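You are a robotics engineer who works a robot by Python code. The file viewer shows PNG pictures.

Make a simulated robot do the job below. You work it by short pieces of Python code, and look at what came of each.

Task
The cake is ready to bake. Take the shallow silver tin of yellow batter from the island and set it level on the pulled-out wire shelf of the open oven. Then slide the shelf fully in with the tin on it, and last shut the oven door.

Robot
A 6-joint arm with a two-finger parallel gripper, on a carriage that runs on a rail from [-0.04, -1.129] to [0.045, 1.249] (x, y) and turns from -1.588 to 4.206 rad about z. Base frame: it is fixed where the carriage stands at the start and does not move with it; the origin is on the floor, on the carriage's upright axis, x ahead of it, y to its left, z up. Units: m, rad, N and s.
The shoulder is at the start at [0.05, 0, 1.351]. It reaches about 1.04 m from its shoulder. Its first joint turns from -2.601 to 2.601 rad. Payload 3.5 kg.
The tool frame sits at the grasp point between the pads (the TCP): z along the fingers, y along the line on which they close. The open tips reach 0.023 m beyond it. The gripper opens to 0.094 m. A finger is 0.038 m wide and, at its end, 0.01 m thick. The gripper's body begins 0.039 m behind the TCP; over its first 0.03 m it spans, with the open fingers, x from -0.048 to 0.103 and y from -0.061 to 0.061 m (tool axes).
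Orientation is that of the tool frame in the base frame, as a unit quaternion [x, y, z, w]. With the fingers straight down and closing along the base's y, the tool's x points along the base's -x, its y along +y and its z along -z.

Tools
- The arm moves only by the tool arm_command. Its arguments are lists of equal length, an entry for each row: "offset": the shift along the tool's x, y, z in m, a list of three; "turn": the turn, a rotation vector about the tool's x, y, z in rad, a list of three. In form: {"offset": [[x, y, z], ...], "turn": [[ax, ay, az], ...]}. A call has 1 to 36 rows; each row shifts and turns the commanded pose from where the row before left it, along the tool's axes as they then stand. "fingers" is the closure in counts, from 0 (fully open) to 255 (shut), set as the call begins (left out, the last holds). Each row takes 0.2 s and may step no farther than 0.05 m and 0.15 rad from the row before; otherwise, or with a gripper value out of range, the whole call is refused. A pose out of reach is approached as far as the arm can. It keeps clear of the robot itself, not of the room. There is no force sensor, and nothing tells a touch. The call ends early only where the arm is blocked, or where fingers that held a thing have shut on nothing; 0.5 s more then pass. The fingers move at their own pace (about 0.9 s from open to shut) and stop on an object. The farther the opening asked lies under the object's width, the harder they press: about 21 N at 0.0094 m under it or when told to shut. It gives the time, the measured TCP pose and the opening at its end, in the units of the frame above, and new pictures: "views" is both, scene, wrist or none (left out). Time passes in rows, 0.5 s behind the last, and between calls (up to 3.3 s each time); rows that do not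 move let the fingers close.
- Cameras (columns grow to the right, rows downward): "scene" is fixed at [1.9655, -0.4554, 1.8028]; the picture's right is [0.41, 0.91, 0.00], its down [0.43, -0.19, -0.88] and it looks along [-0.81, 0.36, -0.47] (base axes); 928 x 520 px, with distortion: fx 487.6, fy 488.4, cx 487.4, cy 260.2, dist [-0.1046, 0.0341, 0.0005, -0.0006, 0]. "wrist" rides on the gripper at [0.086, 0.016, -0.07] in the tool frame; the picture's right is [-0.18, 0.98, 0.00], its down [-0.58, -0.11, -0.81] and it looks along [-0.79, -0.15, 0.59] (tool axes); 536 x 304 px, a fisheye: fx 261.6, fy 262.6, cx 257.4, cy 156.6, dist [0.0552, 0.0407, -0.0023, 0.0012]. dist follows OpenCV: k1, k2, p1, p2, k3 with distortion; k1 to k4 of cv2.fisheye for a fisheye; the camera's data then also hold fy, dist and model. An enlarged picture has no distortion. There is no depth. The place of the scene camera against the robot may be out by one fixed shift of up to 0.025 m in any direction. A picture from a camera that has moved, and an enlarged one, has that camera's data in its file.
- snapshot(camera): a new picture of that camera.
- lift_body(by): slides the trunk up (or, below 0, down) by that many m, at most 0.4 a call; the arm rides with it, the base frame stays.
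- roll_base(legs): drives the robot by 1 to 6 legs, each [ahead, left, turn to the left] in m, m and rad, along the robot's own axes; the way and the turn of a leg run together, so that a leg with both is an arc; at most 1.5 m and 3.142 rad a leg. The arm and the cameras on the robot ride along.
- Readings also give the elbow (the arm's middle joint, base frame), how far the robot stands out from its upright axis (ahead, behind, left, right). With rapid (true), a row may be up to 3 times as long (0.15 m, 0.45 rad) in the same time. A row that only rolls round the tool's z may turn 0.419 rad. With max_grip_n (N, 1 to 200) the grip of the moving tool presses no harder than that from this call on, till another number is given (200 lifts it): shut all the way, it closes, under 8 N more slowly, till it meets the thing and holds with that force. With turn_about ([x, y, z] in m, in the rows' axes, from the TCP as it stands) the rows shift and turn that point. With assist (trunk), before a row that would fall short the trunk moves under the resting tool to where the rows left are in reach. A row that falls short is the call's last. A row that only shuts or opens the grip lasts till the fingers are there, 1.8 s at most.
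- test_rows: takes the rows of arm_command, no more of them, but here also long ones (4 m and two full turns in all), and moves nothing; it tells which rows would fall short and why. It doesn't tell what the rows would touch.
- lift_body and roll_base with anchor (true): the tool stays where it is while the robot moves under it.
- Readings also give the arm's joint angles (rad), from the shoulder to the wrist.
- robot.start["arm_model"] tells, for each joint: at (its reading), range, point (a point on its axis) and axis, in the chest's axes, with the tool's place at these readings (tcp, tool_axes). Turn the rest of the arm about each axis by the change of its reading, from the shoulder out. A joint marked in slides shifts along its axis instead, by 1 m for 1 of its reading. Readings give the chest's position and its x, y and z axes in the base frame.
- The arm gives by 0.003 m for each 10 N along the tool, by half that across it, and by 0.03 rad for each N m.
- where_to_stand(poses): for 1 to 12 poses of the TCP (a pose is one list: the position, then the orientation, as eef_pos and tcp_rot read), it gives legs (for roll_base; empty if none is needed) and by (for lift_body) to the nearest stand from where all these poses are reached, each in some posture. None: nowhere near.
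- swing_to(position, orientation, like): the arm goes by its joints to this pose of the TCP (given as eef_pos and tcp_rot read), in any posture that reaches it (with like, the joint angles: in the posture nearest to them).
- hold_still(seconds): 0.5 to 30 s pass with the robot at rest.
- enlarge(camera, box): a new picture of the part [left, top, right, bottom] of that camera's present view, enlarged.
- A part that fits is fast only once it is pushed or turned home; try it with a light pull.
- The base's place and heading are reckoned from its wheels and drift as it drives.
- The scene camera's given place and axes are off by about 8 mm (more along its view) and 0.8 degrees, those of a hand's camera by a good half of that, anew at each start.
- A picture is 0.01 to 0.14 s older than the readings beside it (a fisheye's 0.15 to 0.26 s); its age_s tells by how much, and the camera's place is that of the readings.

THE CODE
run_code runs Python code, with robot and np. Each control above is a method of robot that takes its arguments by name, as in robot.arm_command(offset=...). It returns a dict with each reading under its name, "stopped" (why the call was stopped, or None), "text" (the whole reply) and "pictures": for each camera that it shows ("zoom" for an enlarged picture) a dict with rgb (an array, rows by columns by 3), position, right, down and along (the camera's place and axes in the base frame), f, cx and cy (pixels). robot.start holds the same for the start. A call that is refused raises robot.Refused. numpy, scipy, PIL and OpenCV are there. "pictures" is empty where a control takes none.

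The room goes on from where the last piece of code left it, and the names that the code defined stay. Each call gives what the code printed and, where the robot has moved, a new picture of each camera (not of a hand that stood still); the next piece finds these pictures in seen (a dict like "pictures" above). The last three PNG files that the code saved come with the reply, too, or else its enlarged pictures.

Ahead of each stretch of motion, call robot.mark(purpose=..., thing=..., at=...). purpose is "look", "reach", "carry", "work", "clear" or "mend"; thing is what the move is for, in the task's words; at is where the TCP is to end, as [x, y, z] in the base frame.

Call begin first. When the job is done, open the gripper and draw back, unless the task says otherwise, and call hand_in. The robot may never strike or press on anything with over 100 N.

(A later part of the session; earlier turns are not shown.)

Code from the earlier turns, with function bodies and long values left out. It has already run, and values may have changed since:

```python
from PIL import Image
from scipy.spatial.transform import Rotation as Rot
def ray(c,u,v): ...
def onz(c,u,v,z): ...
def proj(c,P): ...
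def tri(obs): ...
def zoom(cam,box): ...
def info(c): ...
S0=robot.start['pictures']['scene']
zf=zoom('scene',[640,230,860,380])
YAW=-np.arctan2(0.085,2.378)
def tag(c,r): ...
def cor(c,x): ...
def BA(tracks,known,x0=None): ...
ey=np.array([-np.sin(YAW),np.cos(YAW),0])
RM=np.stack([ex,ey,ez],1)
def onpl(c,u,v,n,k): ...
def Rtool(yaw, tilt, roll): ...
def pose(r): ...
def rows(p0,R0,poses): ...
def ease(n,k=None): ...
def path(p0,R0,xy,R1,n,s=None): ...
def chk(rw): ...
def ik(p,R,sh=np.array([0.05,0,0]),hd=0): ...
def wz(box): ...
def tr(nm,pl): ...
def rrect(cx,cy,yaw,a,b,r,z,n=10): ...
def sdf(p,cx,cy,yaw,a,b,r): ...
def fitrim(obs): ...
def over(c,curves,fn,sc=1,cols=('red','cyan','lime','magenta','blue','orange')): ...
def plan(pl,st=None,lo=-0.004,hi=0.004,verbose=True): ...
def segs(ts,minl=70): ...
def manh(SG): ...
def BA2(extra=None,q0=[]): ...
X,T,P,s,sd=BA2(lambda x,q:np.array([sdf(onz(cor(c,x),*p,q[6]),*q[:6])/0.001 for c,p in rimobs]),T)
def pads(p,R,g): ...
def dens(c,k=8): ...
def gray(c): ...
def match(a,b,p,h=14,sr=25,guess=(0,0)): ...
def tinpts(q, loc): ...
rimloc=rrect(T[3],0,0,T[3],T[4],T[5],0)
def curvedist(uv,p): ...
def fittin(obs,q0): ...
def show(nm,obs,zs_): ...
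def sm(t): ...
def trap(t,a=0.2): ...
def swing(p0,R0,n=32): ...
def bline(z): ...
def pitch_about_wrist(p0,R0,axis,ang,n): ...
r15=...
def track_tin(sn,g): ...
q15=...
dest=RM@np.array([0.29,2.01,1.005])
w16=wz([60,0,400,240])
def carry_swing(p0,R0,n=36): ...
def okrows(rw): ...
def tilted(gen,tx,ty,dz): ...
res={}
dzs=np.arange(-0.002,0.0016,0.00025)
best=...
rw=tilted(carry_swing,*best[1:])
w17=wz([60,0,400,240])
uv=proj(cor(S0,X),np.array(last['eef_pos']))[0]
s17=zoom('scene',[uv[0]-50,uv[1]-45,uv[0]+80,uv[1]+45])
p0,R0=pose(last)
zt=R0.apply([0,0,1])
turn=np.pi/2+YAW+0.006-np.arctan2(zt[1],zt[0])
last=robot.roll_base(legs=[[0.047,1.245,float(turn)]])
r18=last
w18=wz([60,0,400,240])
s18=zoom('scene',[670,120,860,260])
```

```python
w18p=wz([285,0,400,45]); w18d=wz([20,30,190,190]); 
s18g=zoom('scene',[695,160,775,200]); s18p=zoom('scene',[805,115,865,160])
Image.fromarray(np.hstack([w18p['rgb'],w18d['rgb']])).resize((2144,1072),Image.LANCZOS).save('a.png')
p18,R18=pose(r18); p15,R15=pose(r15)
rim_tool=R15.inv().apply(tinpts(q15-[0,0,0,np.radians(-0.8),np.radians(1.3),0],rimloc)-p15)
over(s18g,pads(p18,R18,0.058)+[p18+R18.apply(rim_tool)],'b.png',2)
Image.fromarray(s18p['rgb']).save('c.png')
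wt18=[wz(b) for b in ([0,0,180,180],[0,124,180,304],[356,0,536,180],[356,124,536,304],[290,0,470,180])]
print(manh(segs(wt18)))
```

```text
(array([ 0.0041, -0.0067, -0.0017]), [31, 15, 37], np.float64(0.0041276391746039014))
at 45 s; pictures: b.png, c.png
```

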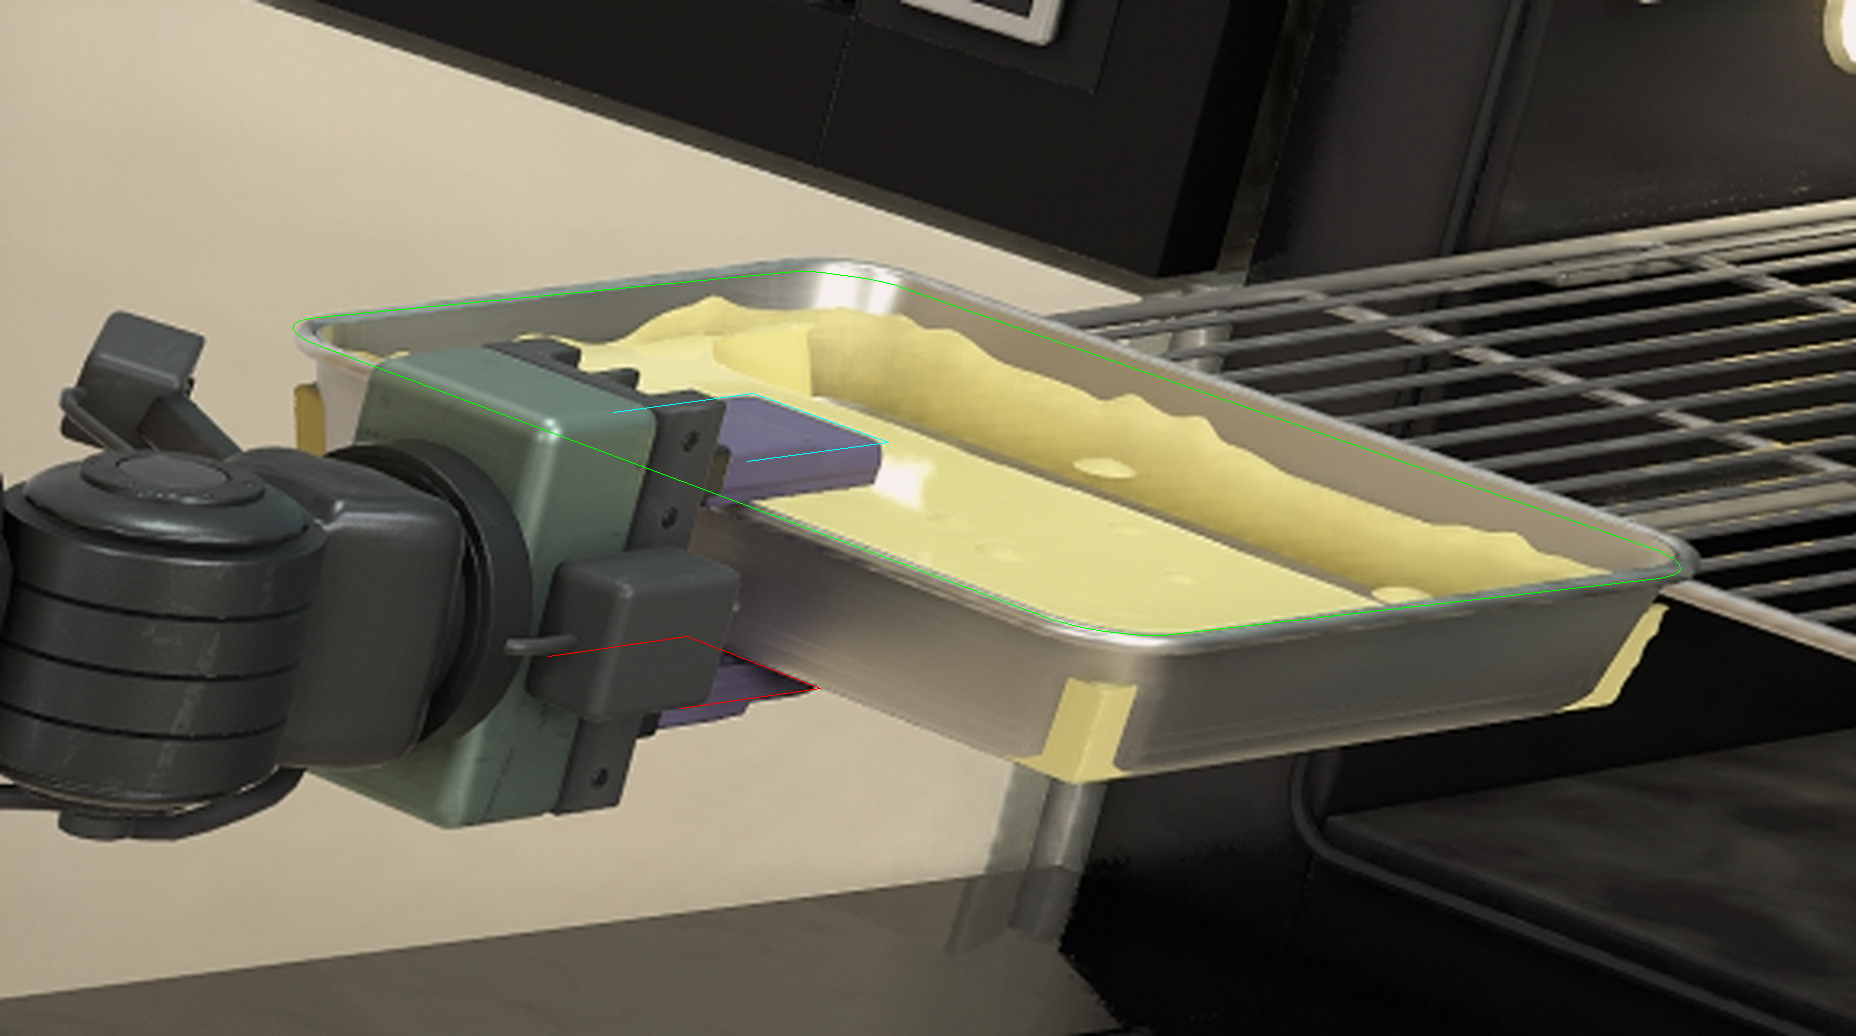

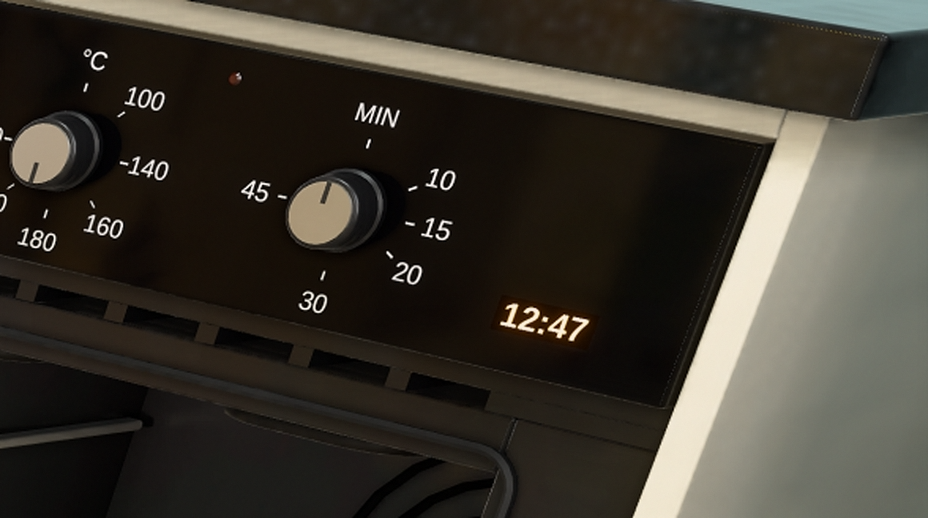

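```python
def bright(c,g=0.6): return (255*(c['rgb']/255.)**g).astype(np.uint8)
Image.fromarray(bright(w18p,0.8)).resize((1072,1072),Image.LANCZOS).save('a.png')
Image.fromarray(bright(w18d)).resize((1072,1072),Image.LANCZOS).save('b.png')
s18d=zoom('scene',[682,192,792,256]); Image.fromarray(bright(s18d)).resize((1856,1036),Image.LANCZOS).save('c.png')
```

```text
at 45 s; pictures: a.png, b.png, c.png
```

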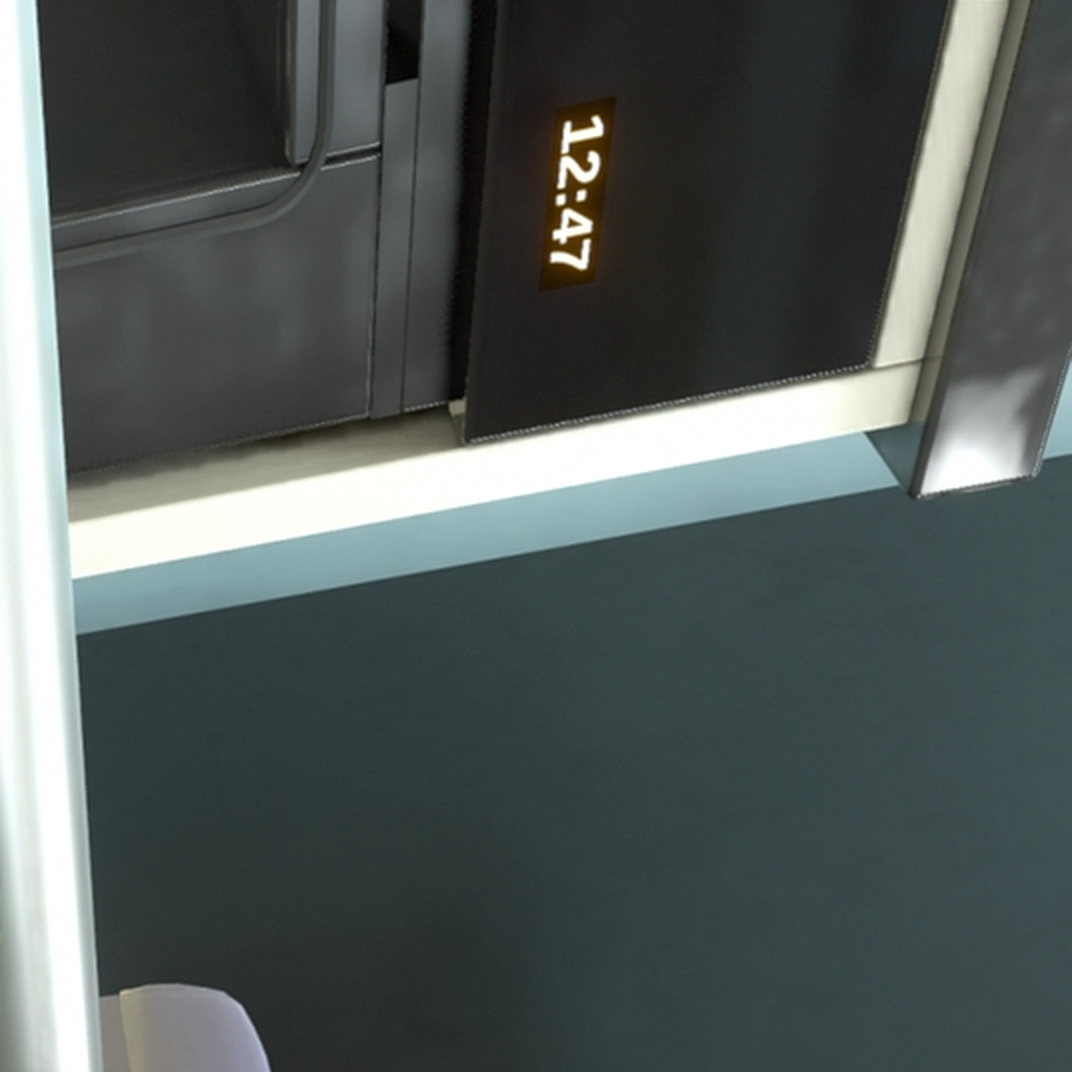

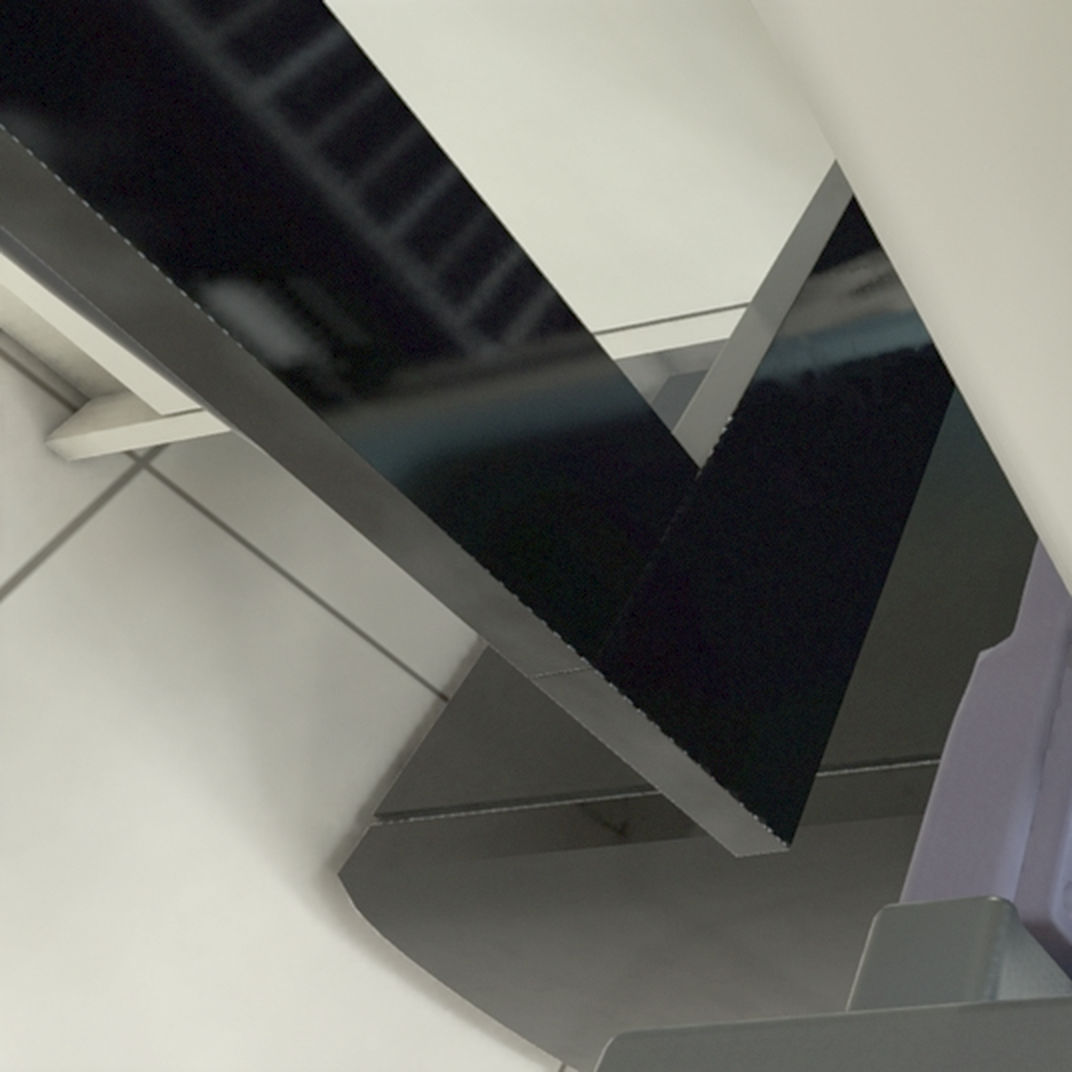

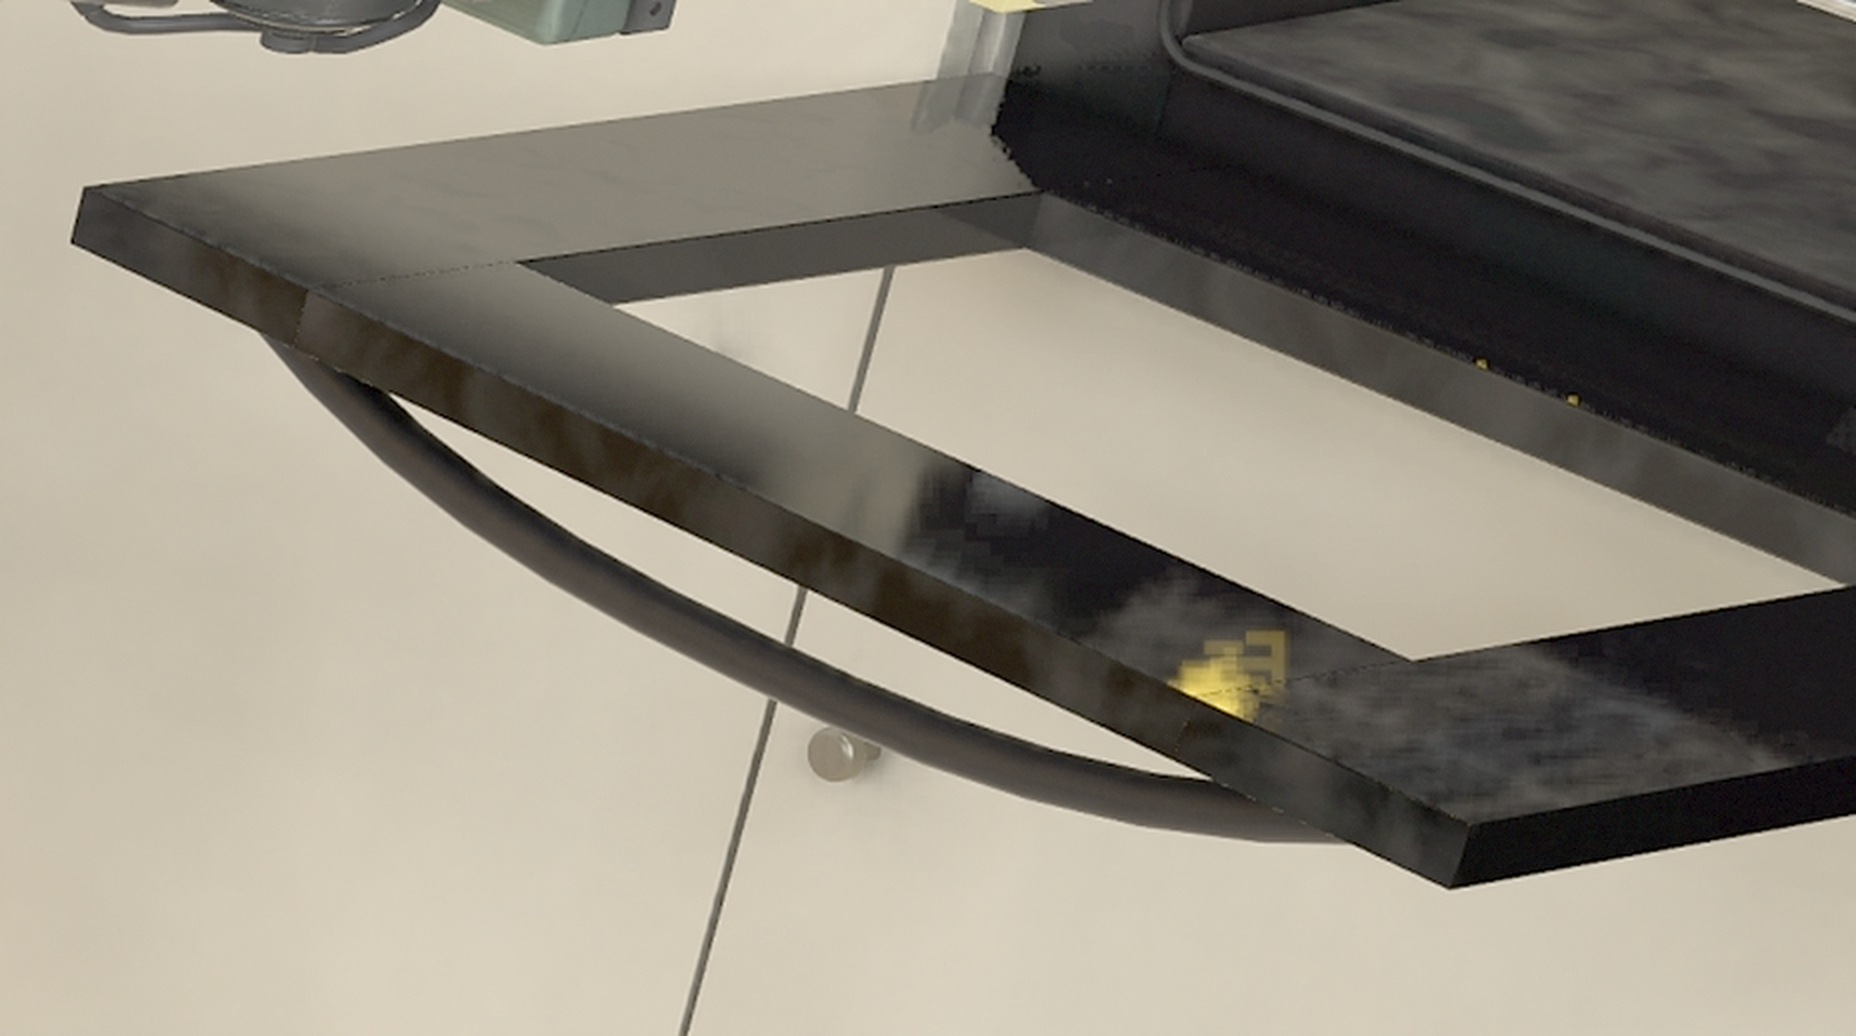

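```python
def T2(a,pa,b,pb):
    p,e_=tri([(cor(a,X),*pa),(cor(b,X),*pb)]); return p@RM,e_
h=lambda x,y:(x/2-0.25,y/2-0.25)
print('colon',T2(w18p,h(572,198),s18p,(545,325)))
print('panel BR',T2(w18p,h(467,441),s18p,(658,406)))
print('top slab',T2(w18p,h(917,497),s18p,(854,119)))
print('frame seam',T2(w18p,h(380,150),s18p,(516,419)))
print('cav TR',T2(w18p,h(297,167),s18p,(498,469)))
print('door top',T2(w18d,h(791,847),s18d,h(1470,824)),'bot',T2(w18d,h(737,856),s18d,h(1451,888)),'win',T2(w18d,h(701,469),s18d,h(1413,660)))
print('floor',T2(w18d,h(73,460),zf,(586,405)),T2(w18d,h(143,460),zf,(612,411)))
Image.fromarray(w18['rgb']).save('a.png')
```

```text
colon (array([0.5288, 2.206 , 1.2519]), [0.0009, 0.0009])
panel BR (array([0.5887, 2.2056, 1.2282]), [0.0006, 0.0006])
top slab (array([0.6269, 2.1966, 1.3651]), [0.0015, 0.0015])
frame seam (array([0.5159, 2.233 , 1.2022]), [0.0007, 0.0007])
cav TR (array([0.5159, 2.2334, 1.1784]), [0.0008, 0.0008])
door top (array([0.59  , 1.7587, 0.7936]), [0.0008, 0.0008]) bot (array([0.5906, 1.7577, 0.7712]), [0.0001, 0.0001]) win (array([0.4879, 1.8582, 0.7897]), [0.0002, 0.0002])
floor (array([0.6124, 2.2118, 0.0065]), [0.0008, 0.0008]) (array([0.6394, 2.2482, 0.003 ]), [0.0029, 0.0029])
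at 45 s; pictures: a.png
```

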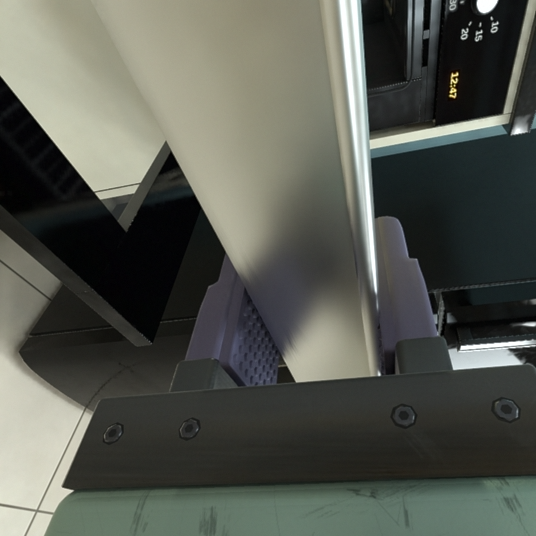

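```python
x_,y_,hd=last['robot x, y, heading']; d_=1.247-np.array([x_,y_,0])@ey; a_=np.pi/2+YAW-hd
dest=RM@np.array([0.285,2.0,1.004])
robot.mark(purpose='carry',thing='silver tin of batter',at=dest.tolist())
last=robot.roll_base(legs=[[float(d_*np.cos(a_)),float(d_*np.sin(a_)),0]]); print(last['text']); r19=last
p19,R19=pose(r19); print(p19@RM,RM.T@R19.as_matrix())
w19=wz([60,0,400,240]); w19s=wz([40,0,240,200])
s19=zoom('scene',[738,145,838,205])
def room(P): return np.array(P,float)@RM.T
def shelf(yf=2.031,z=0.9793): return room([[0.074,yf,z],[0.508,yf,z],[0.508,yf+0.392,z],[0.074,yf+0.392,z],[0.074,yf,z]])
over(s19,pads(p19,R19,0.058)+[p19+R19.apply(rim_tool),shelf()],'a.png',2)
over(w19s,[room([[0.3,2.031,0.9793],[0.508,2.031,0.9793],[0.508,2.3,0.9793]])],'b.png',2)
Image.fromarray(np.hstack([w18['rgb'],w19['rgb']])).save('c.png')
```

```text
time_s: 47.8
eef_pos: [0.445, 1.9252, 1.0607]
tcp_rot: [0.016, 0.712, 0.702, 0.011]
finger_gap: 0.0379
joint angles: [0.499, 0.0, 0.11, 0.093, 1.548, -0.656, 0.024]
elbow: [0.3733, 1.6762, 1.0608]
trunk travel left (down, up): [-0.588, 0.382]
robot x, y, heading: [0.0448, 1.2399, 1.381]
stands out: [0.775, 2.569, 0.234, 0.523]
chest position: [0.0448, 1.2414, 1.0629]
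chest axes: [[0.1912, 0.9815, -0.0007], [-0.9815, 0.1912, 0.0003], [0.0004, 0.0006, 1.0]]
[0.3759 1.9399 1.0607] [[-1.      0.0068  0.0024]
 [ 0.0025  0.0143  0.9999]
 [ 0.0068  0.9999 -0.0143]]
at 48 s; pictures: scene, wrist, a.png, b.png, c.png
```

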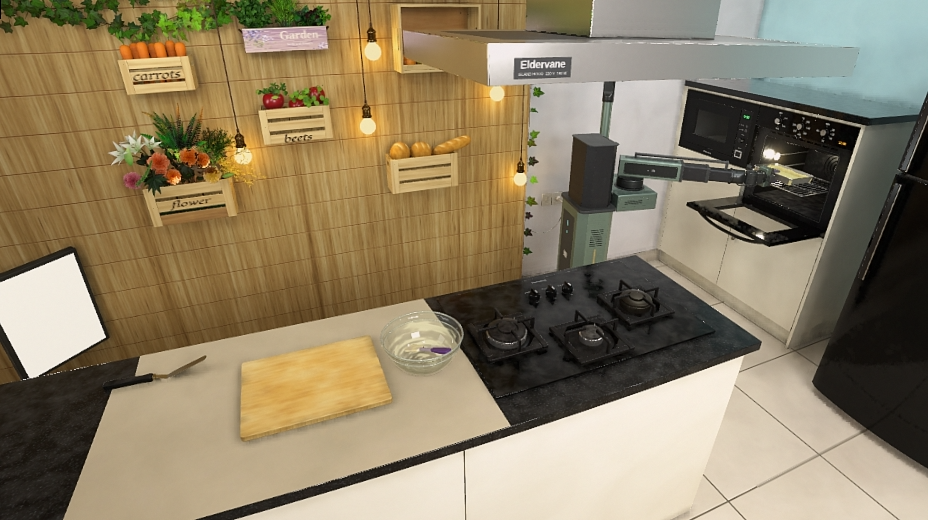

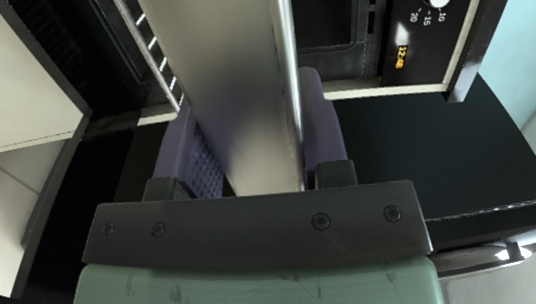

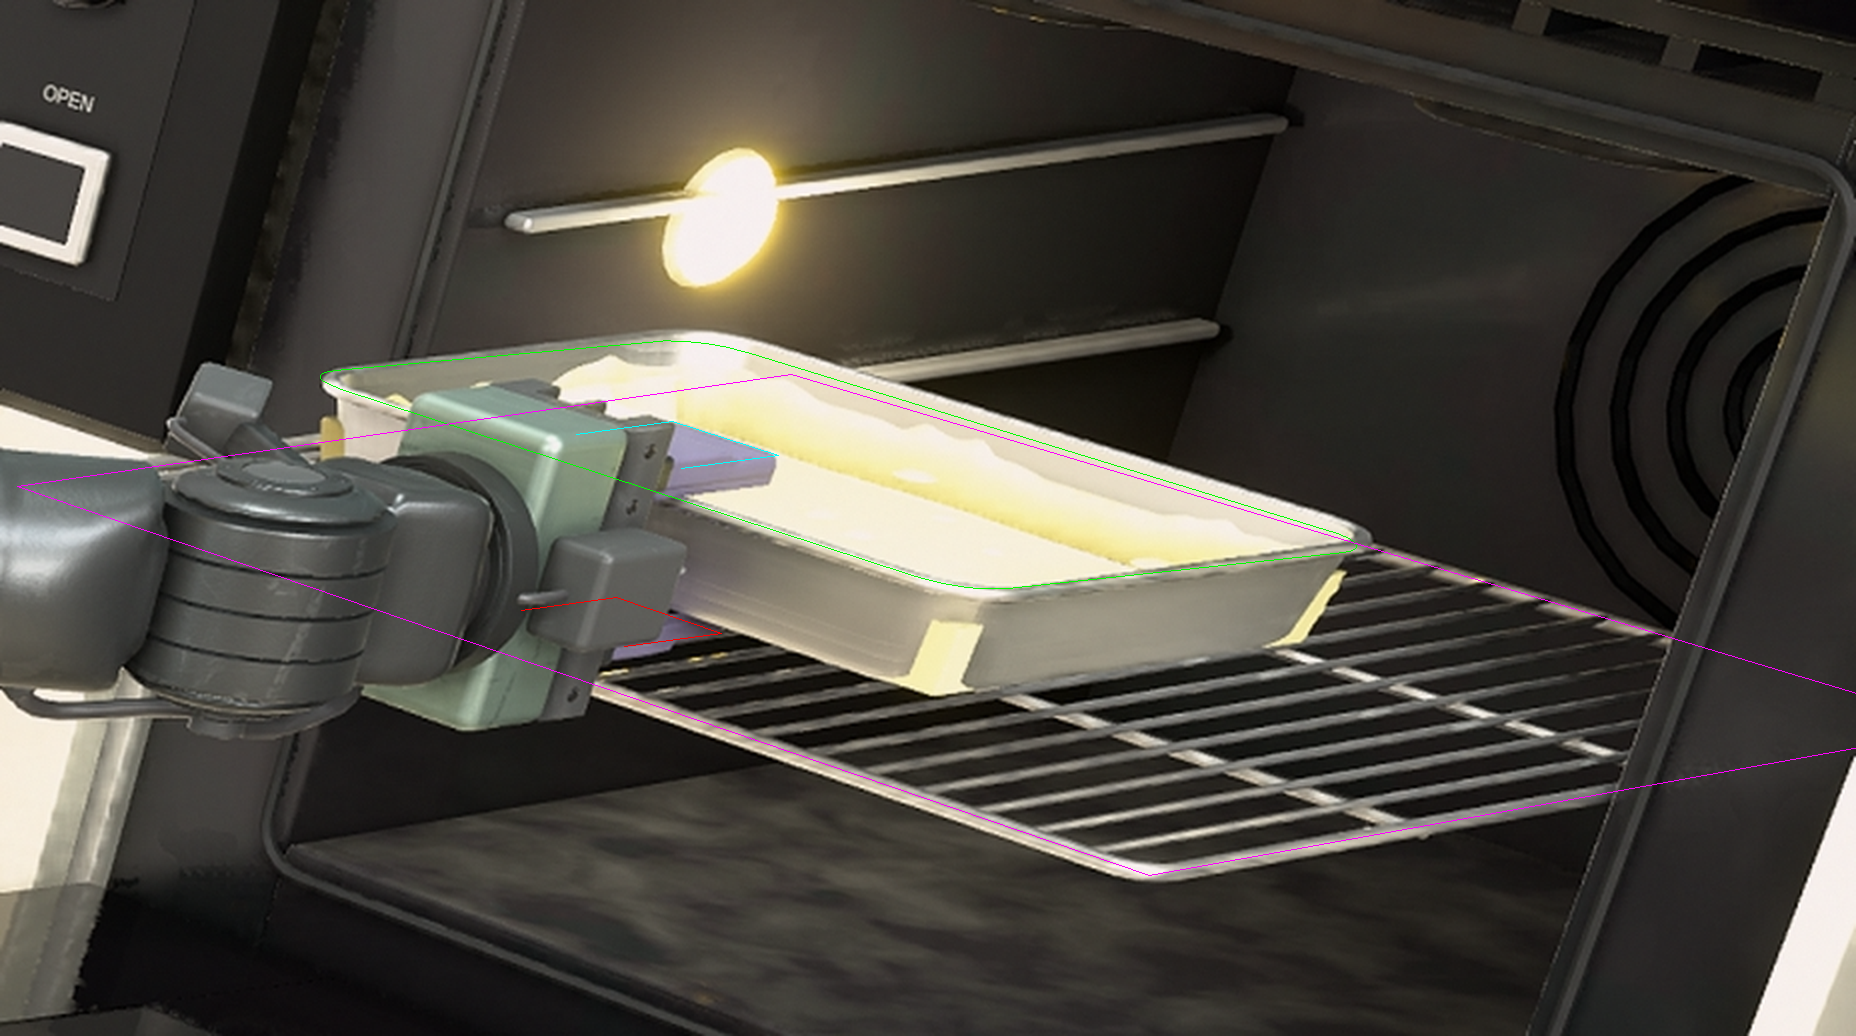

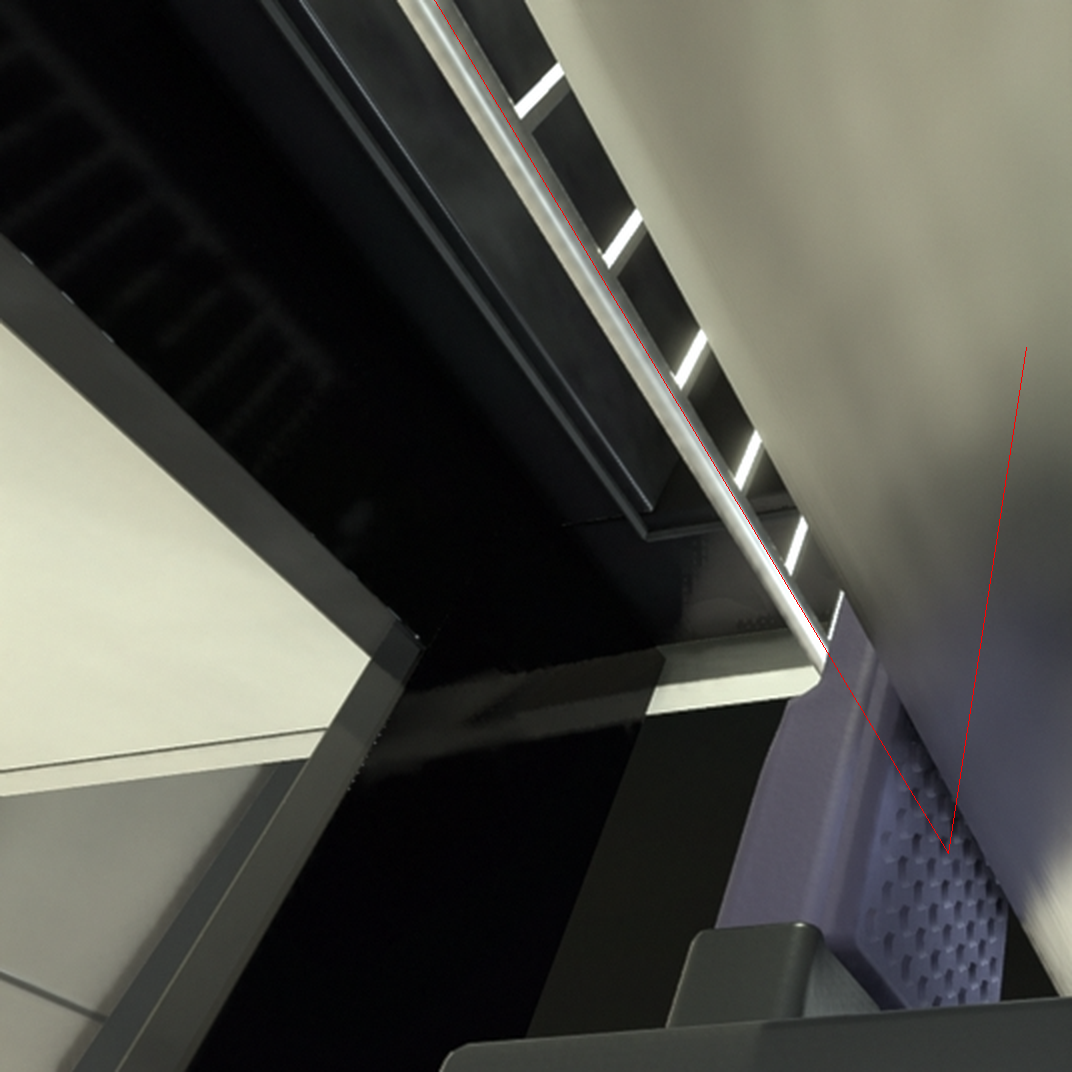

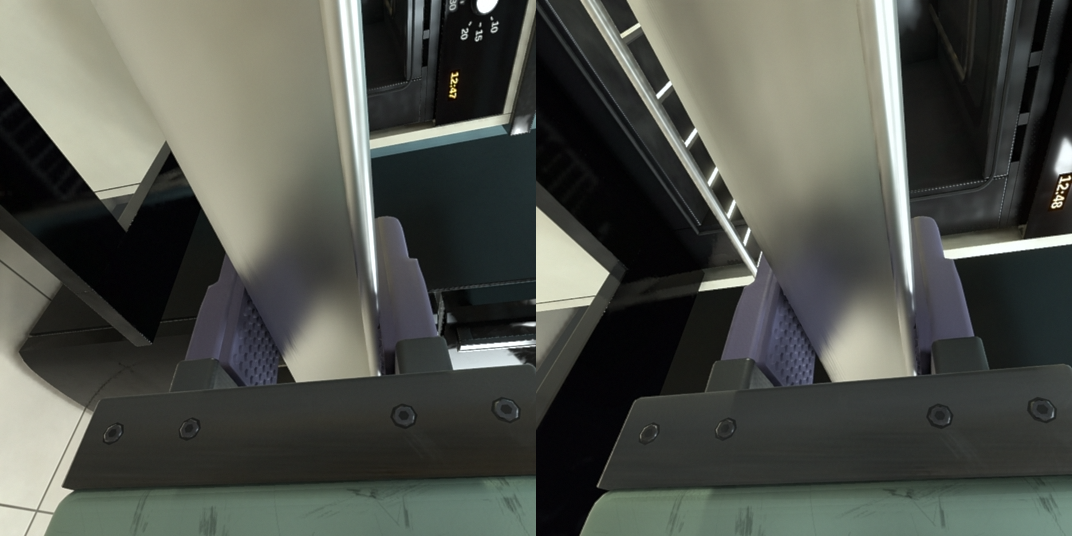

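```python
def Rov(pitch_up_deg,yaw=0): return Rtool(np.pi/2+YAW+yaw,np.radians(90+pitch_up_deg),np.pi/2)
rw=plan(path(*pose(last),room([0.285,2.000,0]),Rov(0.4),9))
if rw:
    robot.mark(purpose='carry',thing='silver tin of batter',at=dest.tolist())
    last=robot.arm_command(**rw,views='none'); print(last['text']); r20=last
    if 'out of reach' not in last['text'] and not last['stopped']:
        w20=wz([0,0,220,220])
        last=robot.lift_body(by=1.018-last['eef_pos'][2]); print(last['text']); r21=last
p21,R21=pose(last); print(p21@RM,RM.T@R21.as_matrix())
w21=wz([0,0,220,220]); s21=zoom('scene',[745,150,825,200])
over(s21,pads(p21,R21,0.058)+[p21+R21.apply(rim_tool),shelf(2.030,0.978)],'a.png',2)
bar=room([[0.22,2.030,0.978],[0.508,2.030,0.978]])
over(w21,[bar]+pads(p21,R21,0.038)[:1],'b.png',2); over(w20,[bar],'c.png',1)
```

```text
dz ok: [-2.  -1.5 -1.  -0.5  0.   0.5  1.   1.5  2.   2.5]
max step 0.017 0.003 9
time_s: 50.6
eef_pos: [0.3574, 1.9884, 1.0613]
tcp_rot: [0.013, 0.705, 0.709, 0.011]
finger_gap: 0.0379
joint angles: [0.319, 0.0, 0.11, 0.093, 1.588, -0.476, -0.012]
elbow: [0.3002, 1.73, 1.0608]
joints allow a turn about the tool's z of: [2.967, -2.967]
trunk travel left (down, up): [-0.588, 0.382]
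robot x, y, heading: [0.0411, 1.248, 1.385]
stands out: [0.818, 2.57, 0.234, 0.523]
chest position: [0.0452, 1.2425, 1.0611]
chest axes: [[0.1912, 0.9815, -0.0005], [-0.9815, 0.1912, 0.0002], [0.0003, 0.0005, 1.0]]
time_s: 51.7
eef_pos: [0.3558, 1.9892, 1.0191]
tcp_rot: [0.014, 0.706, 0.708, 0.011]
finger_gap: 0.0379
joint angles: [0.319, 0.0, 0.11, 0.093, 1.576, -0.476, -0.002]
elbow: [0.2992, 1.7319, 1.0173]
trunk travel left (down, up): [-0.545, 0.425]
robot x, y, heading: [0.0411, 1.248, 1.385]
stands out: [0.818, 2.57, 0.234, 0.523]
chest position: [0.0438, 1.2423, 1.0189]
chest axes: [[0.1912, 0.9815, -0.0007], [-0.9815, 0.1912, 0.0001], [0.0002, 0.0006, 1.0]]
[0.2845 2.0006 1.0191] [[-1.      0.0043 -0.0004]
 [-0.0004 -0.0028  1.    ]
 [ 0.0043  1.      0.0028]]
at 52 s; pictures: scene, wrist, a.png, b.png, c.png
```

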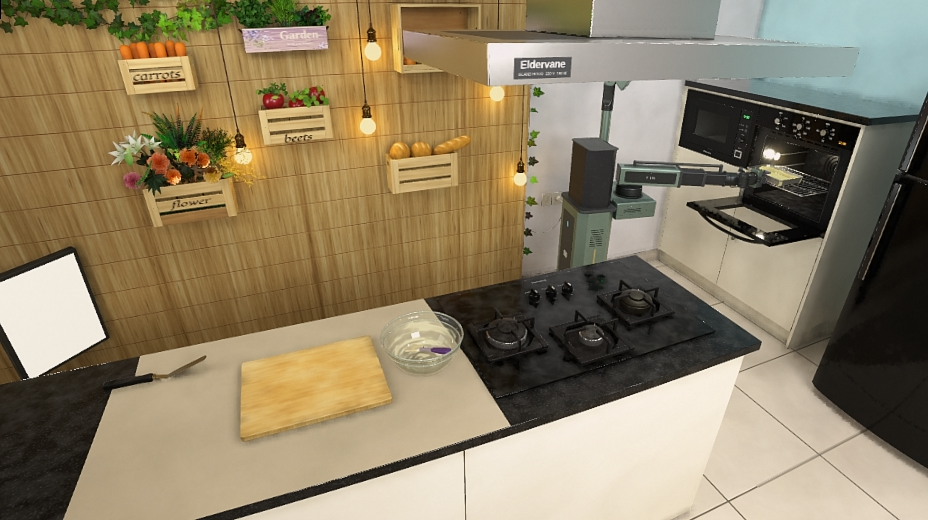

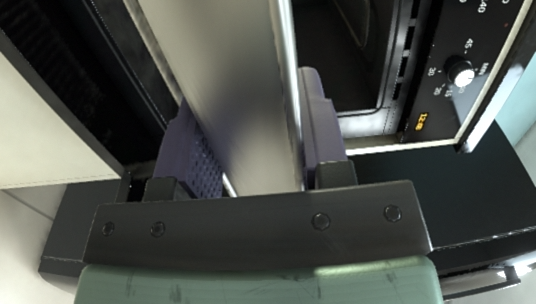

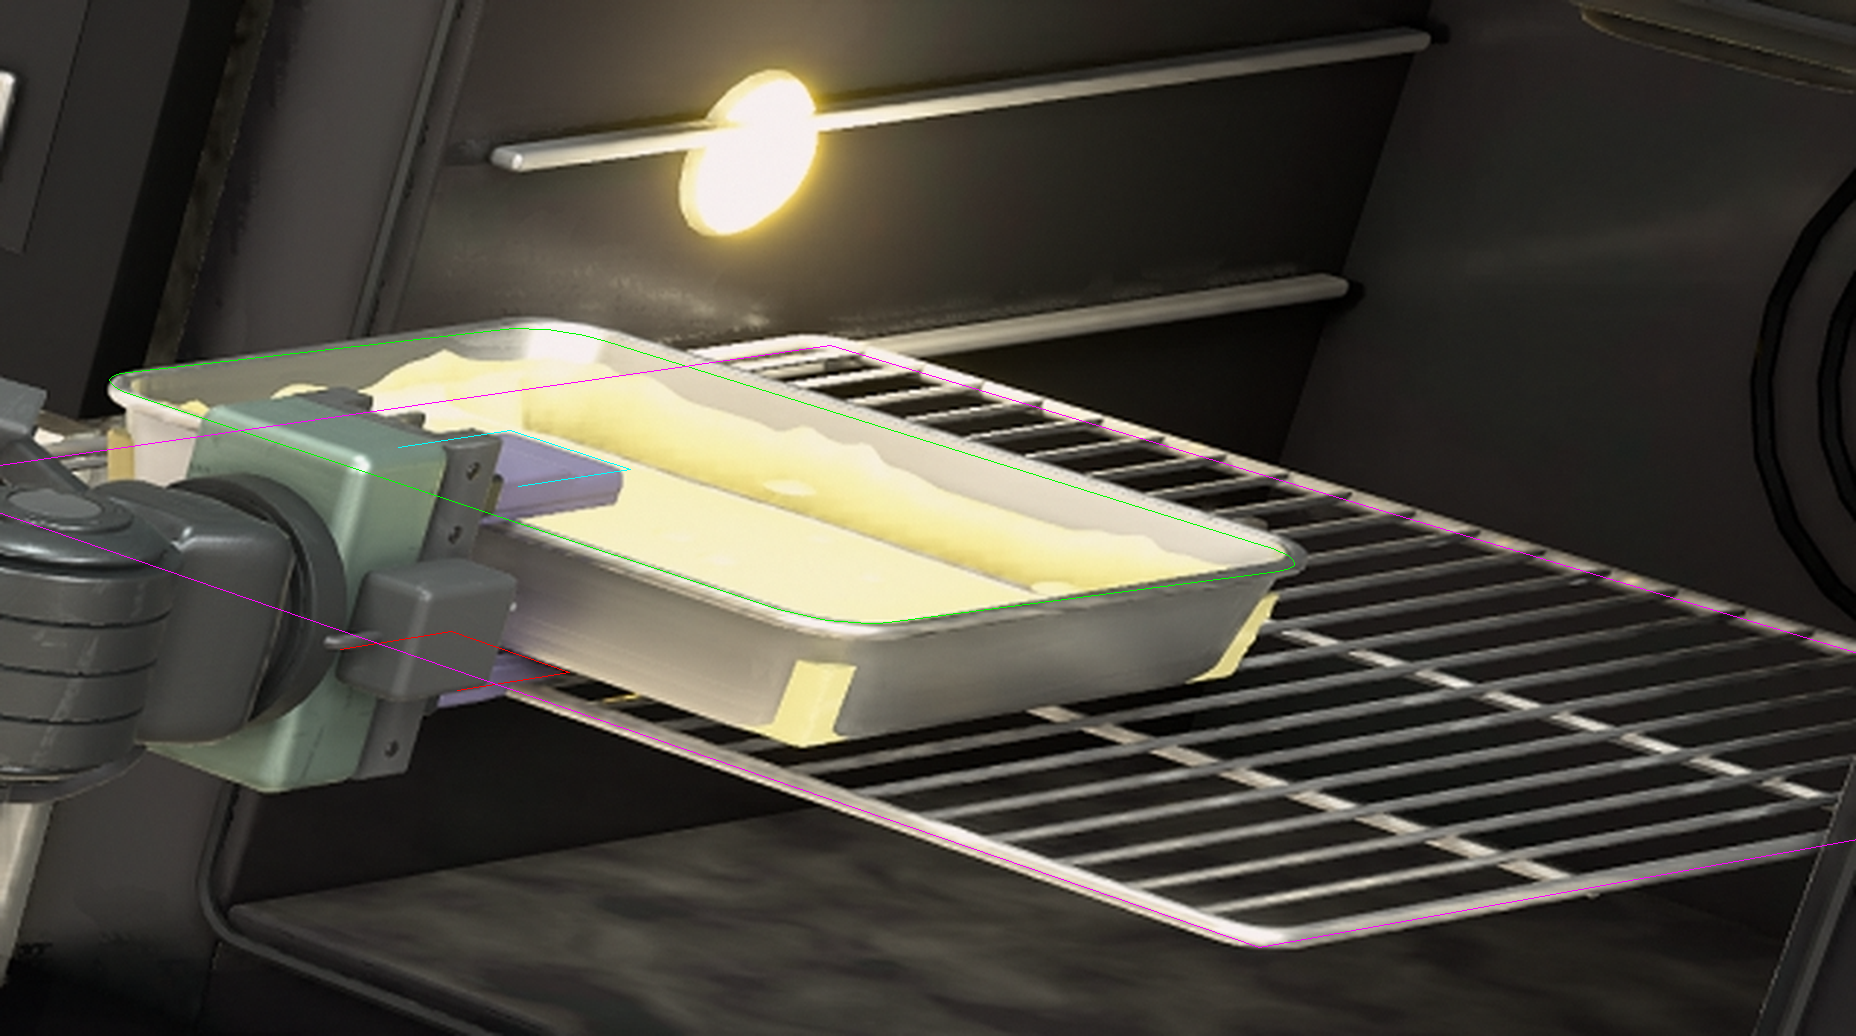

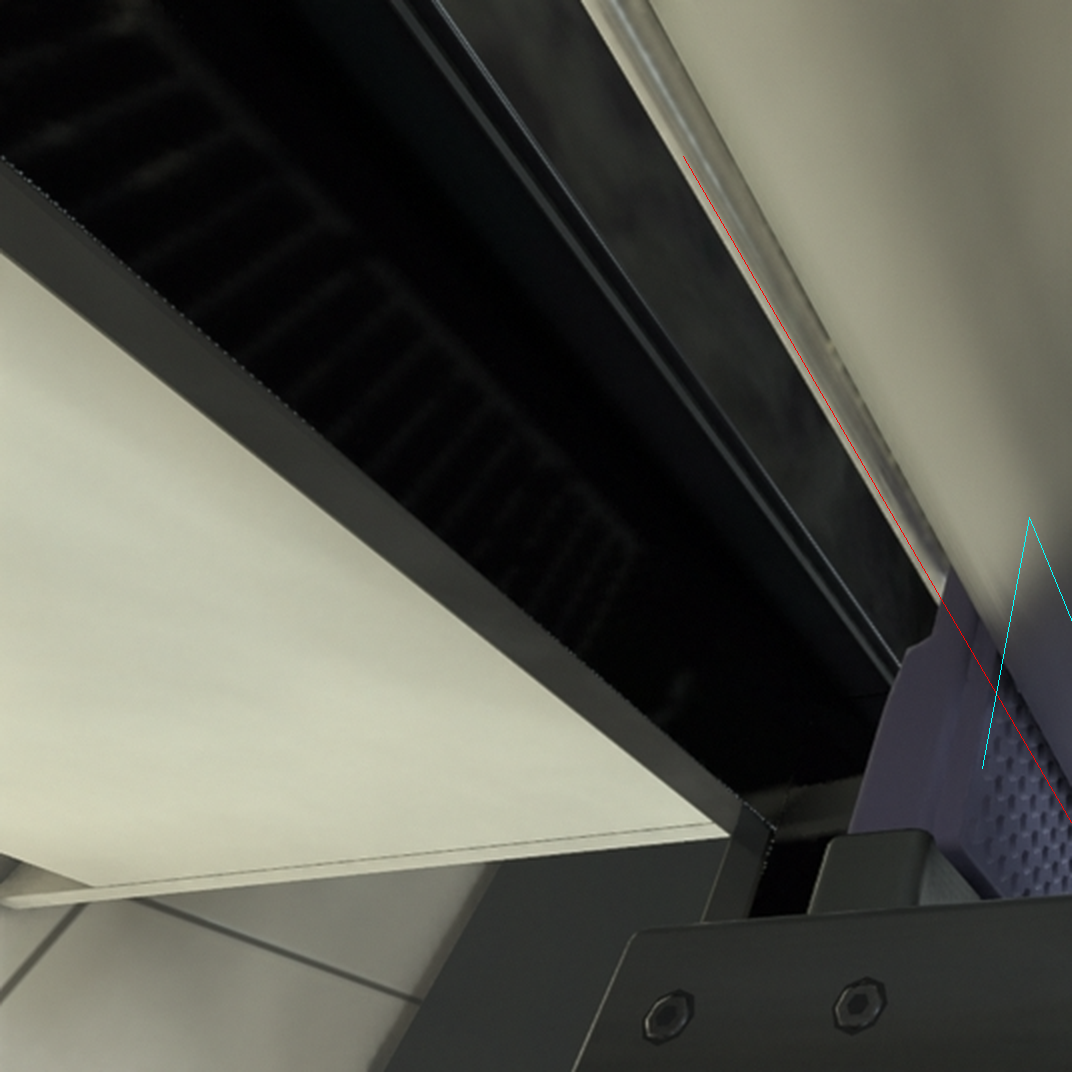

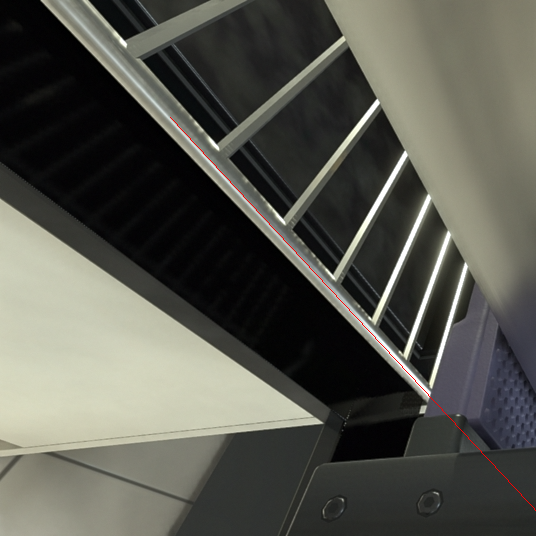

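```python
robot.mark(purpose='carry',thing='silver tin of batter',at=room([0.285,2.0,1.003]).tolist())
last=robot.lift_body(by=-0.016); print(last['text']); r22=last
w22=wz([60,0,400,240]); s22=zoom('scene',[745,150,825,200])
print('hand shift px',match(s21,s22,(232,250),h=22),'far corner',match(s21,s22,(636,283),h=12),'shelf',match(s21,s22,(632,468),h=14),s21['f'])
print(pose(last)[0]@RM,(RM.T@pose(last)[1].as_matrix())[2])
Image.fromarray(s22['rgb']).resize((1856,1036),Image.LANCZOS).save('a.png');Image.fromarray(np.hstack([w19['rgb'],w22['rgb']])).save('b.png')
```

```text
time_s: 52.4
eef_pos: [0.3556, 1.9883, 1.001]
tcp_rot: [0.013, 0.704, 0.71, 0.012]
finger_gap: 0.0379
joint angles: [0.319, 0.0, 0.11, 0.093, 1.587, -0.476, -0.012]
elbow: [0.2995, 1.7306, 0.9988]
trunk travel left (down, up): [-0.529, 0.441]
robot x, y, heading: [0.0411, 1.248, 1.385]
stands out: [0.819, 2.57, 0.234, 0.523]
chest position: [0.0457, 1.2417, 1.0009]
chest axes: [[0.1912, 0.9815, -0.0008], [-0.9815, 0.1912, 0.0001], [0.0003, 0.0008, 1.0]]
hand shift px [-7.2244 30.8925  0.8044] far corner [-7.7383 28.6987  0.7683] shelf [-0.0685  0.0137  0.9997] 4674.6
[0.2843 1.9997 1.001 ] [0.0016 1.     0.0085]
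at 52 s; pictures: scene, wrist, a.png, b.png
```

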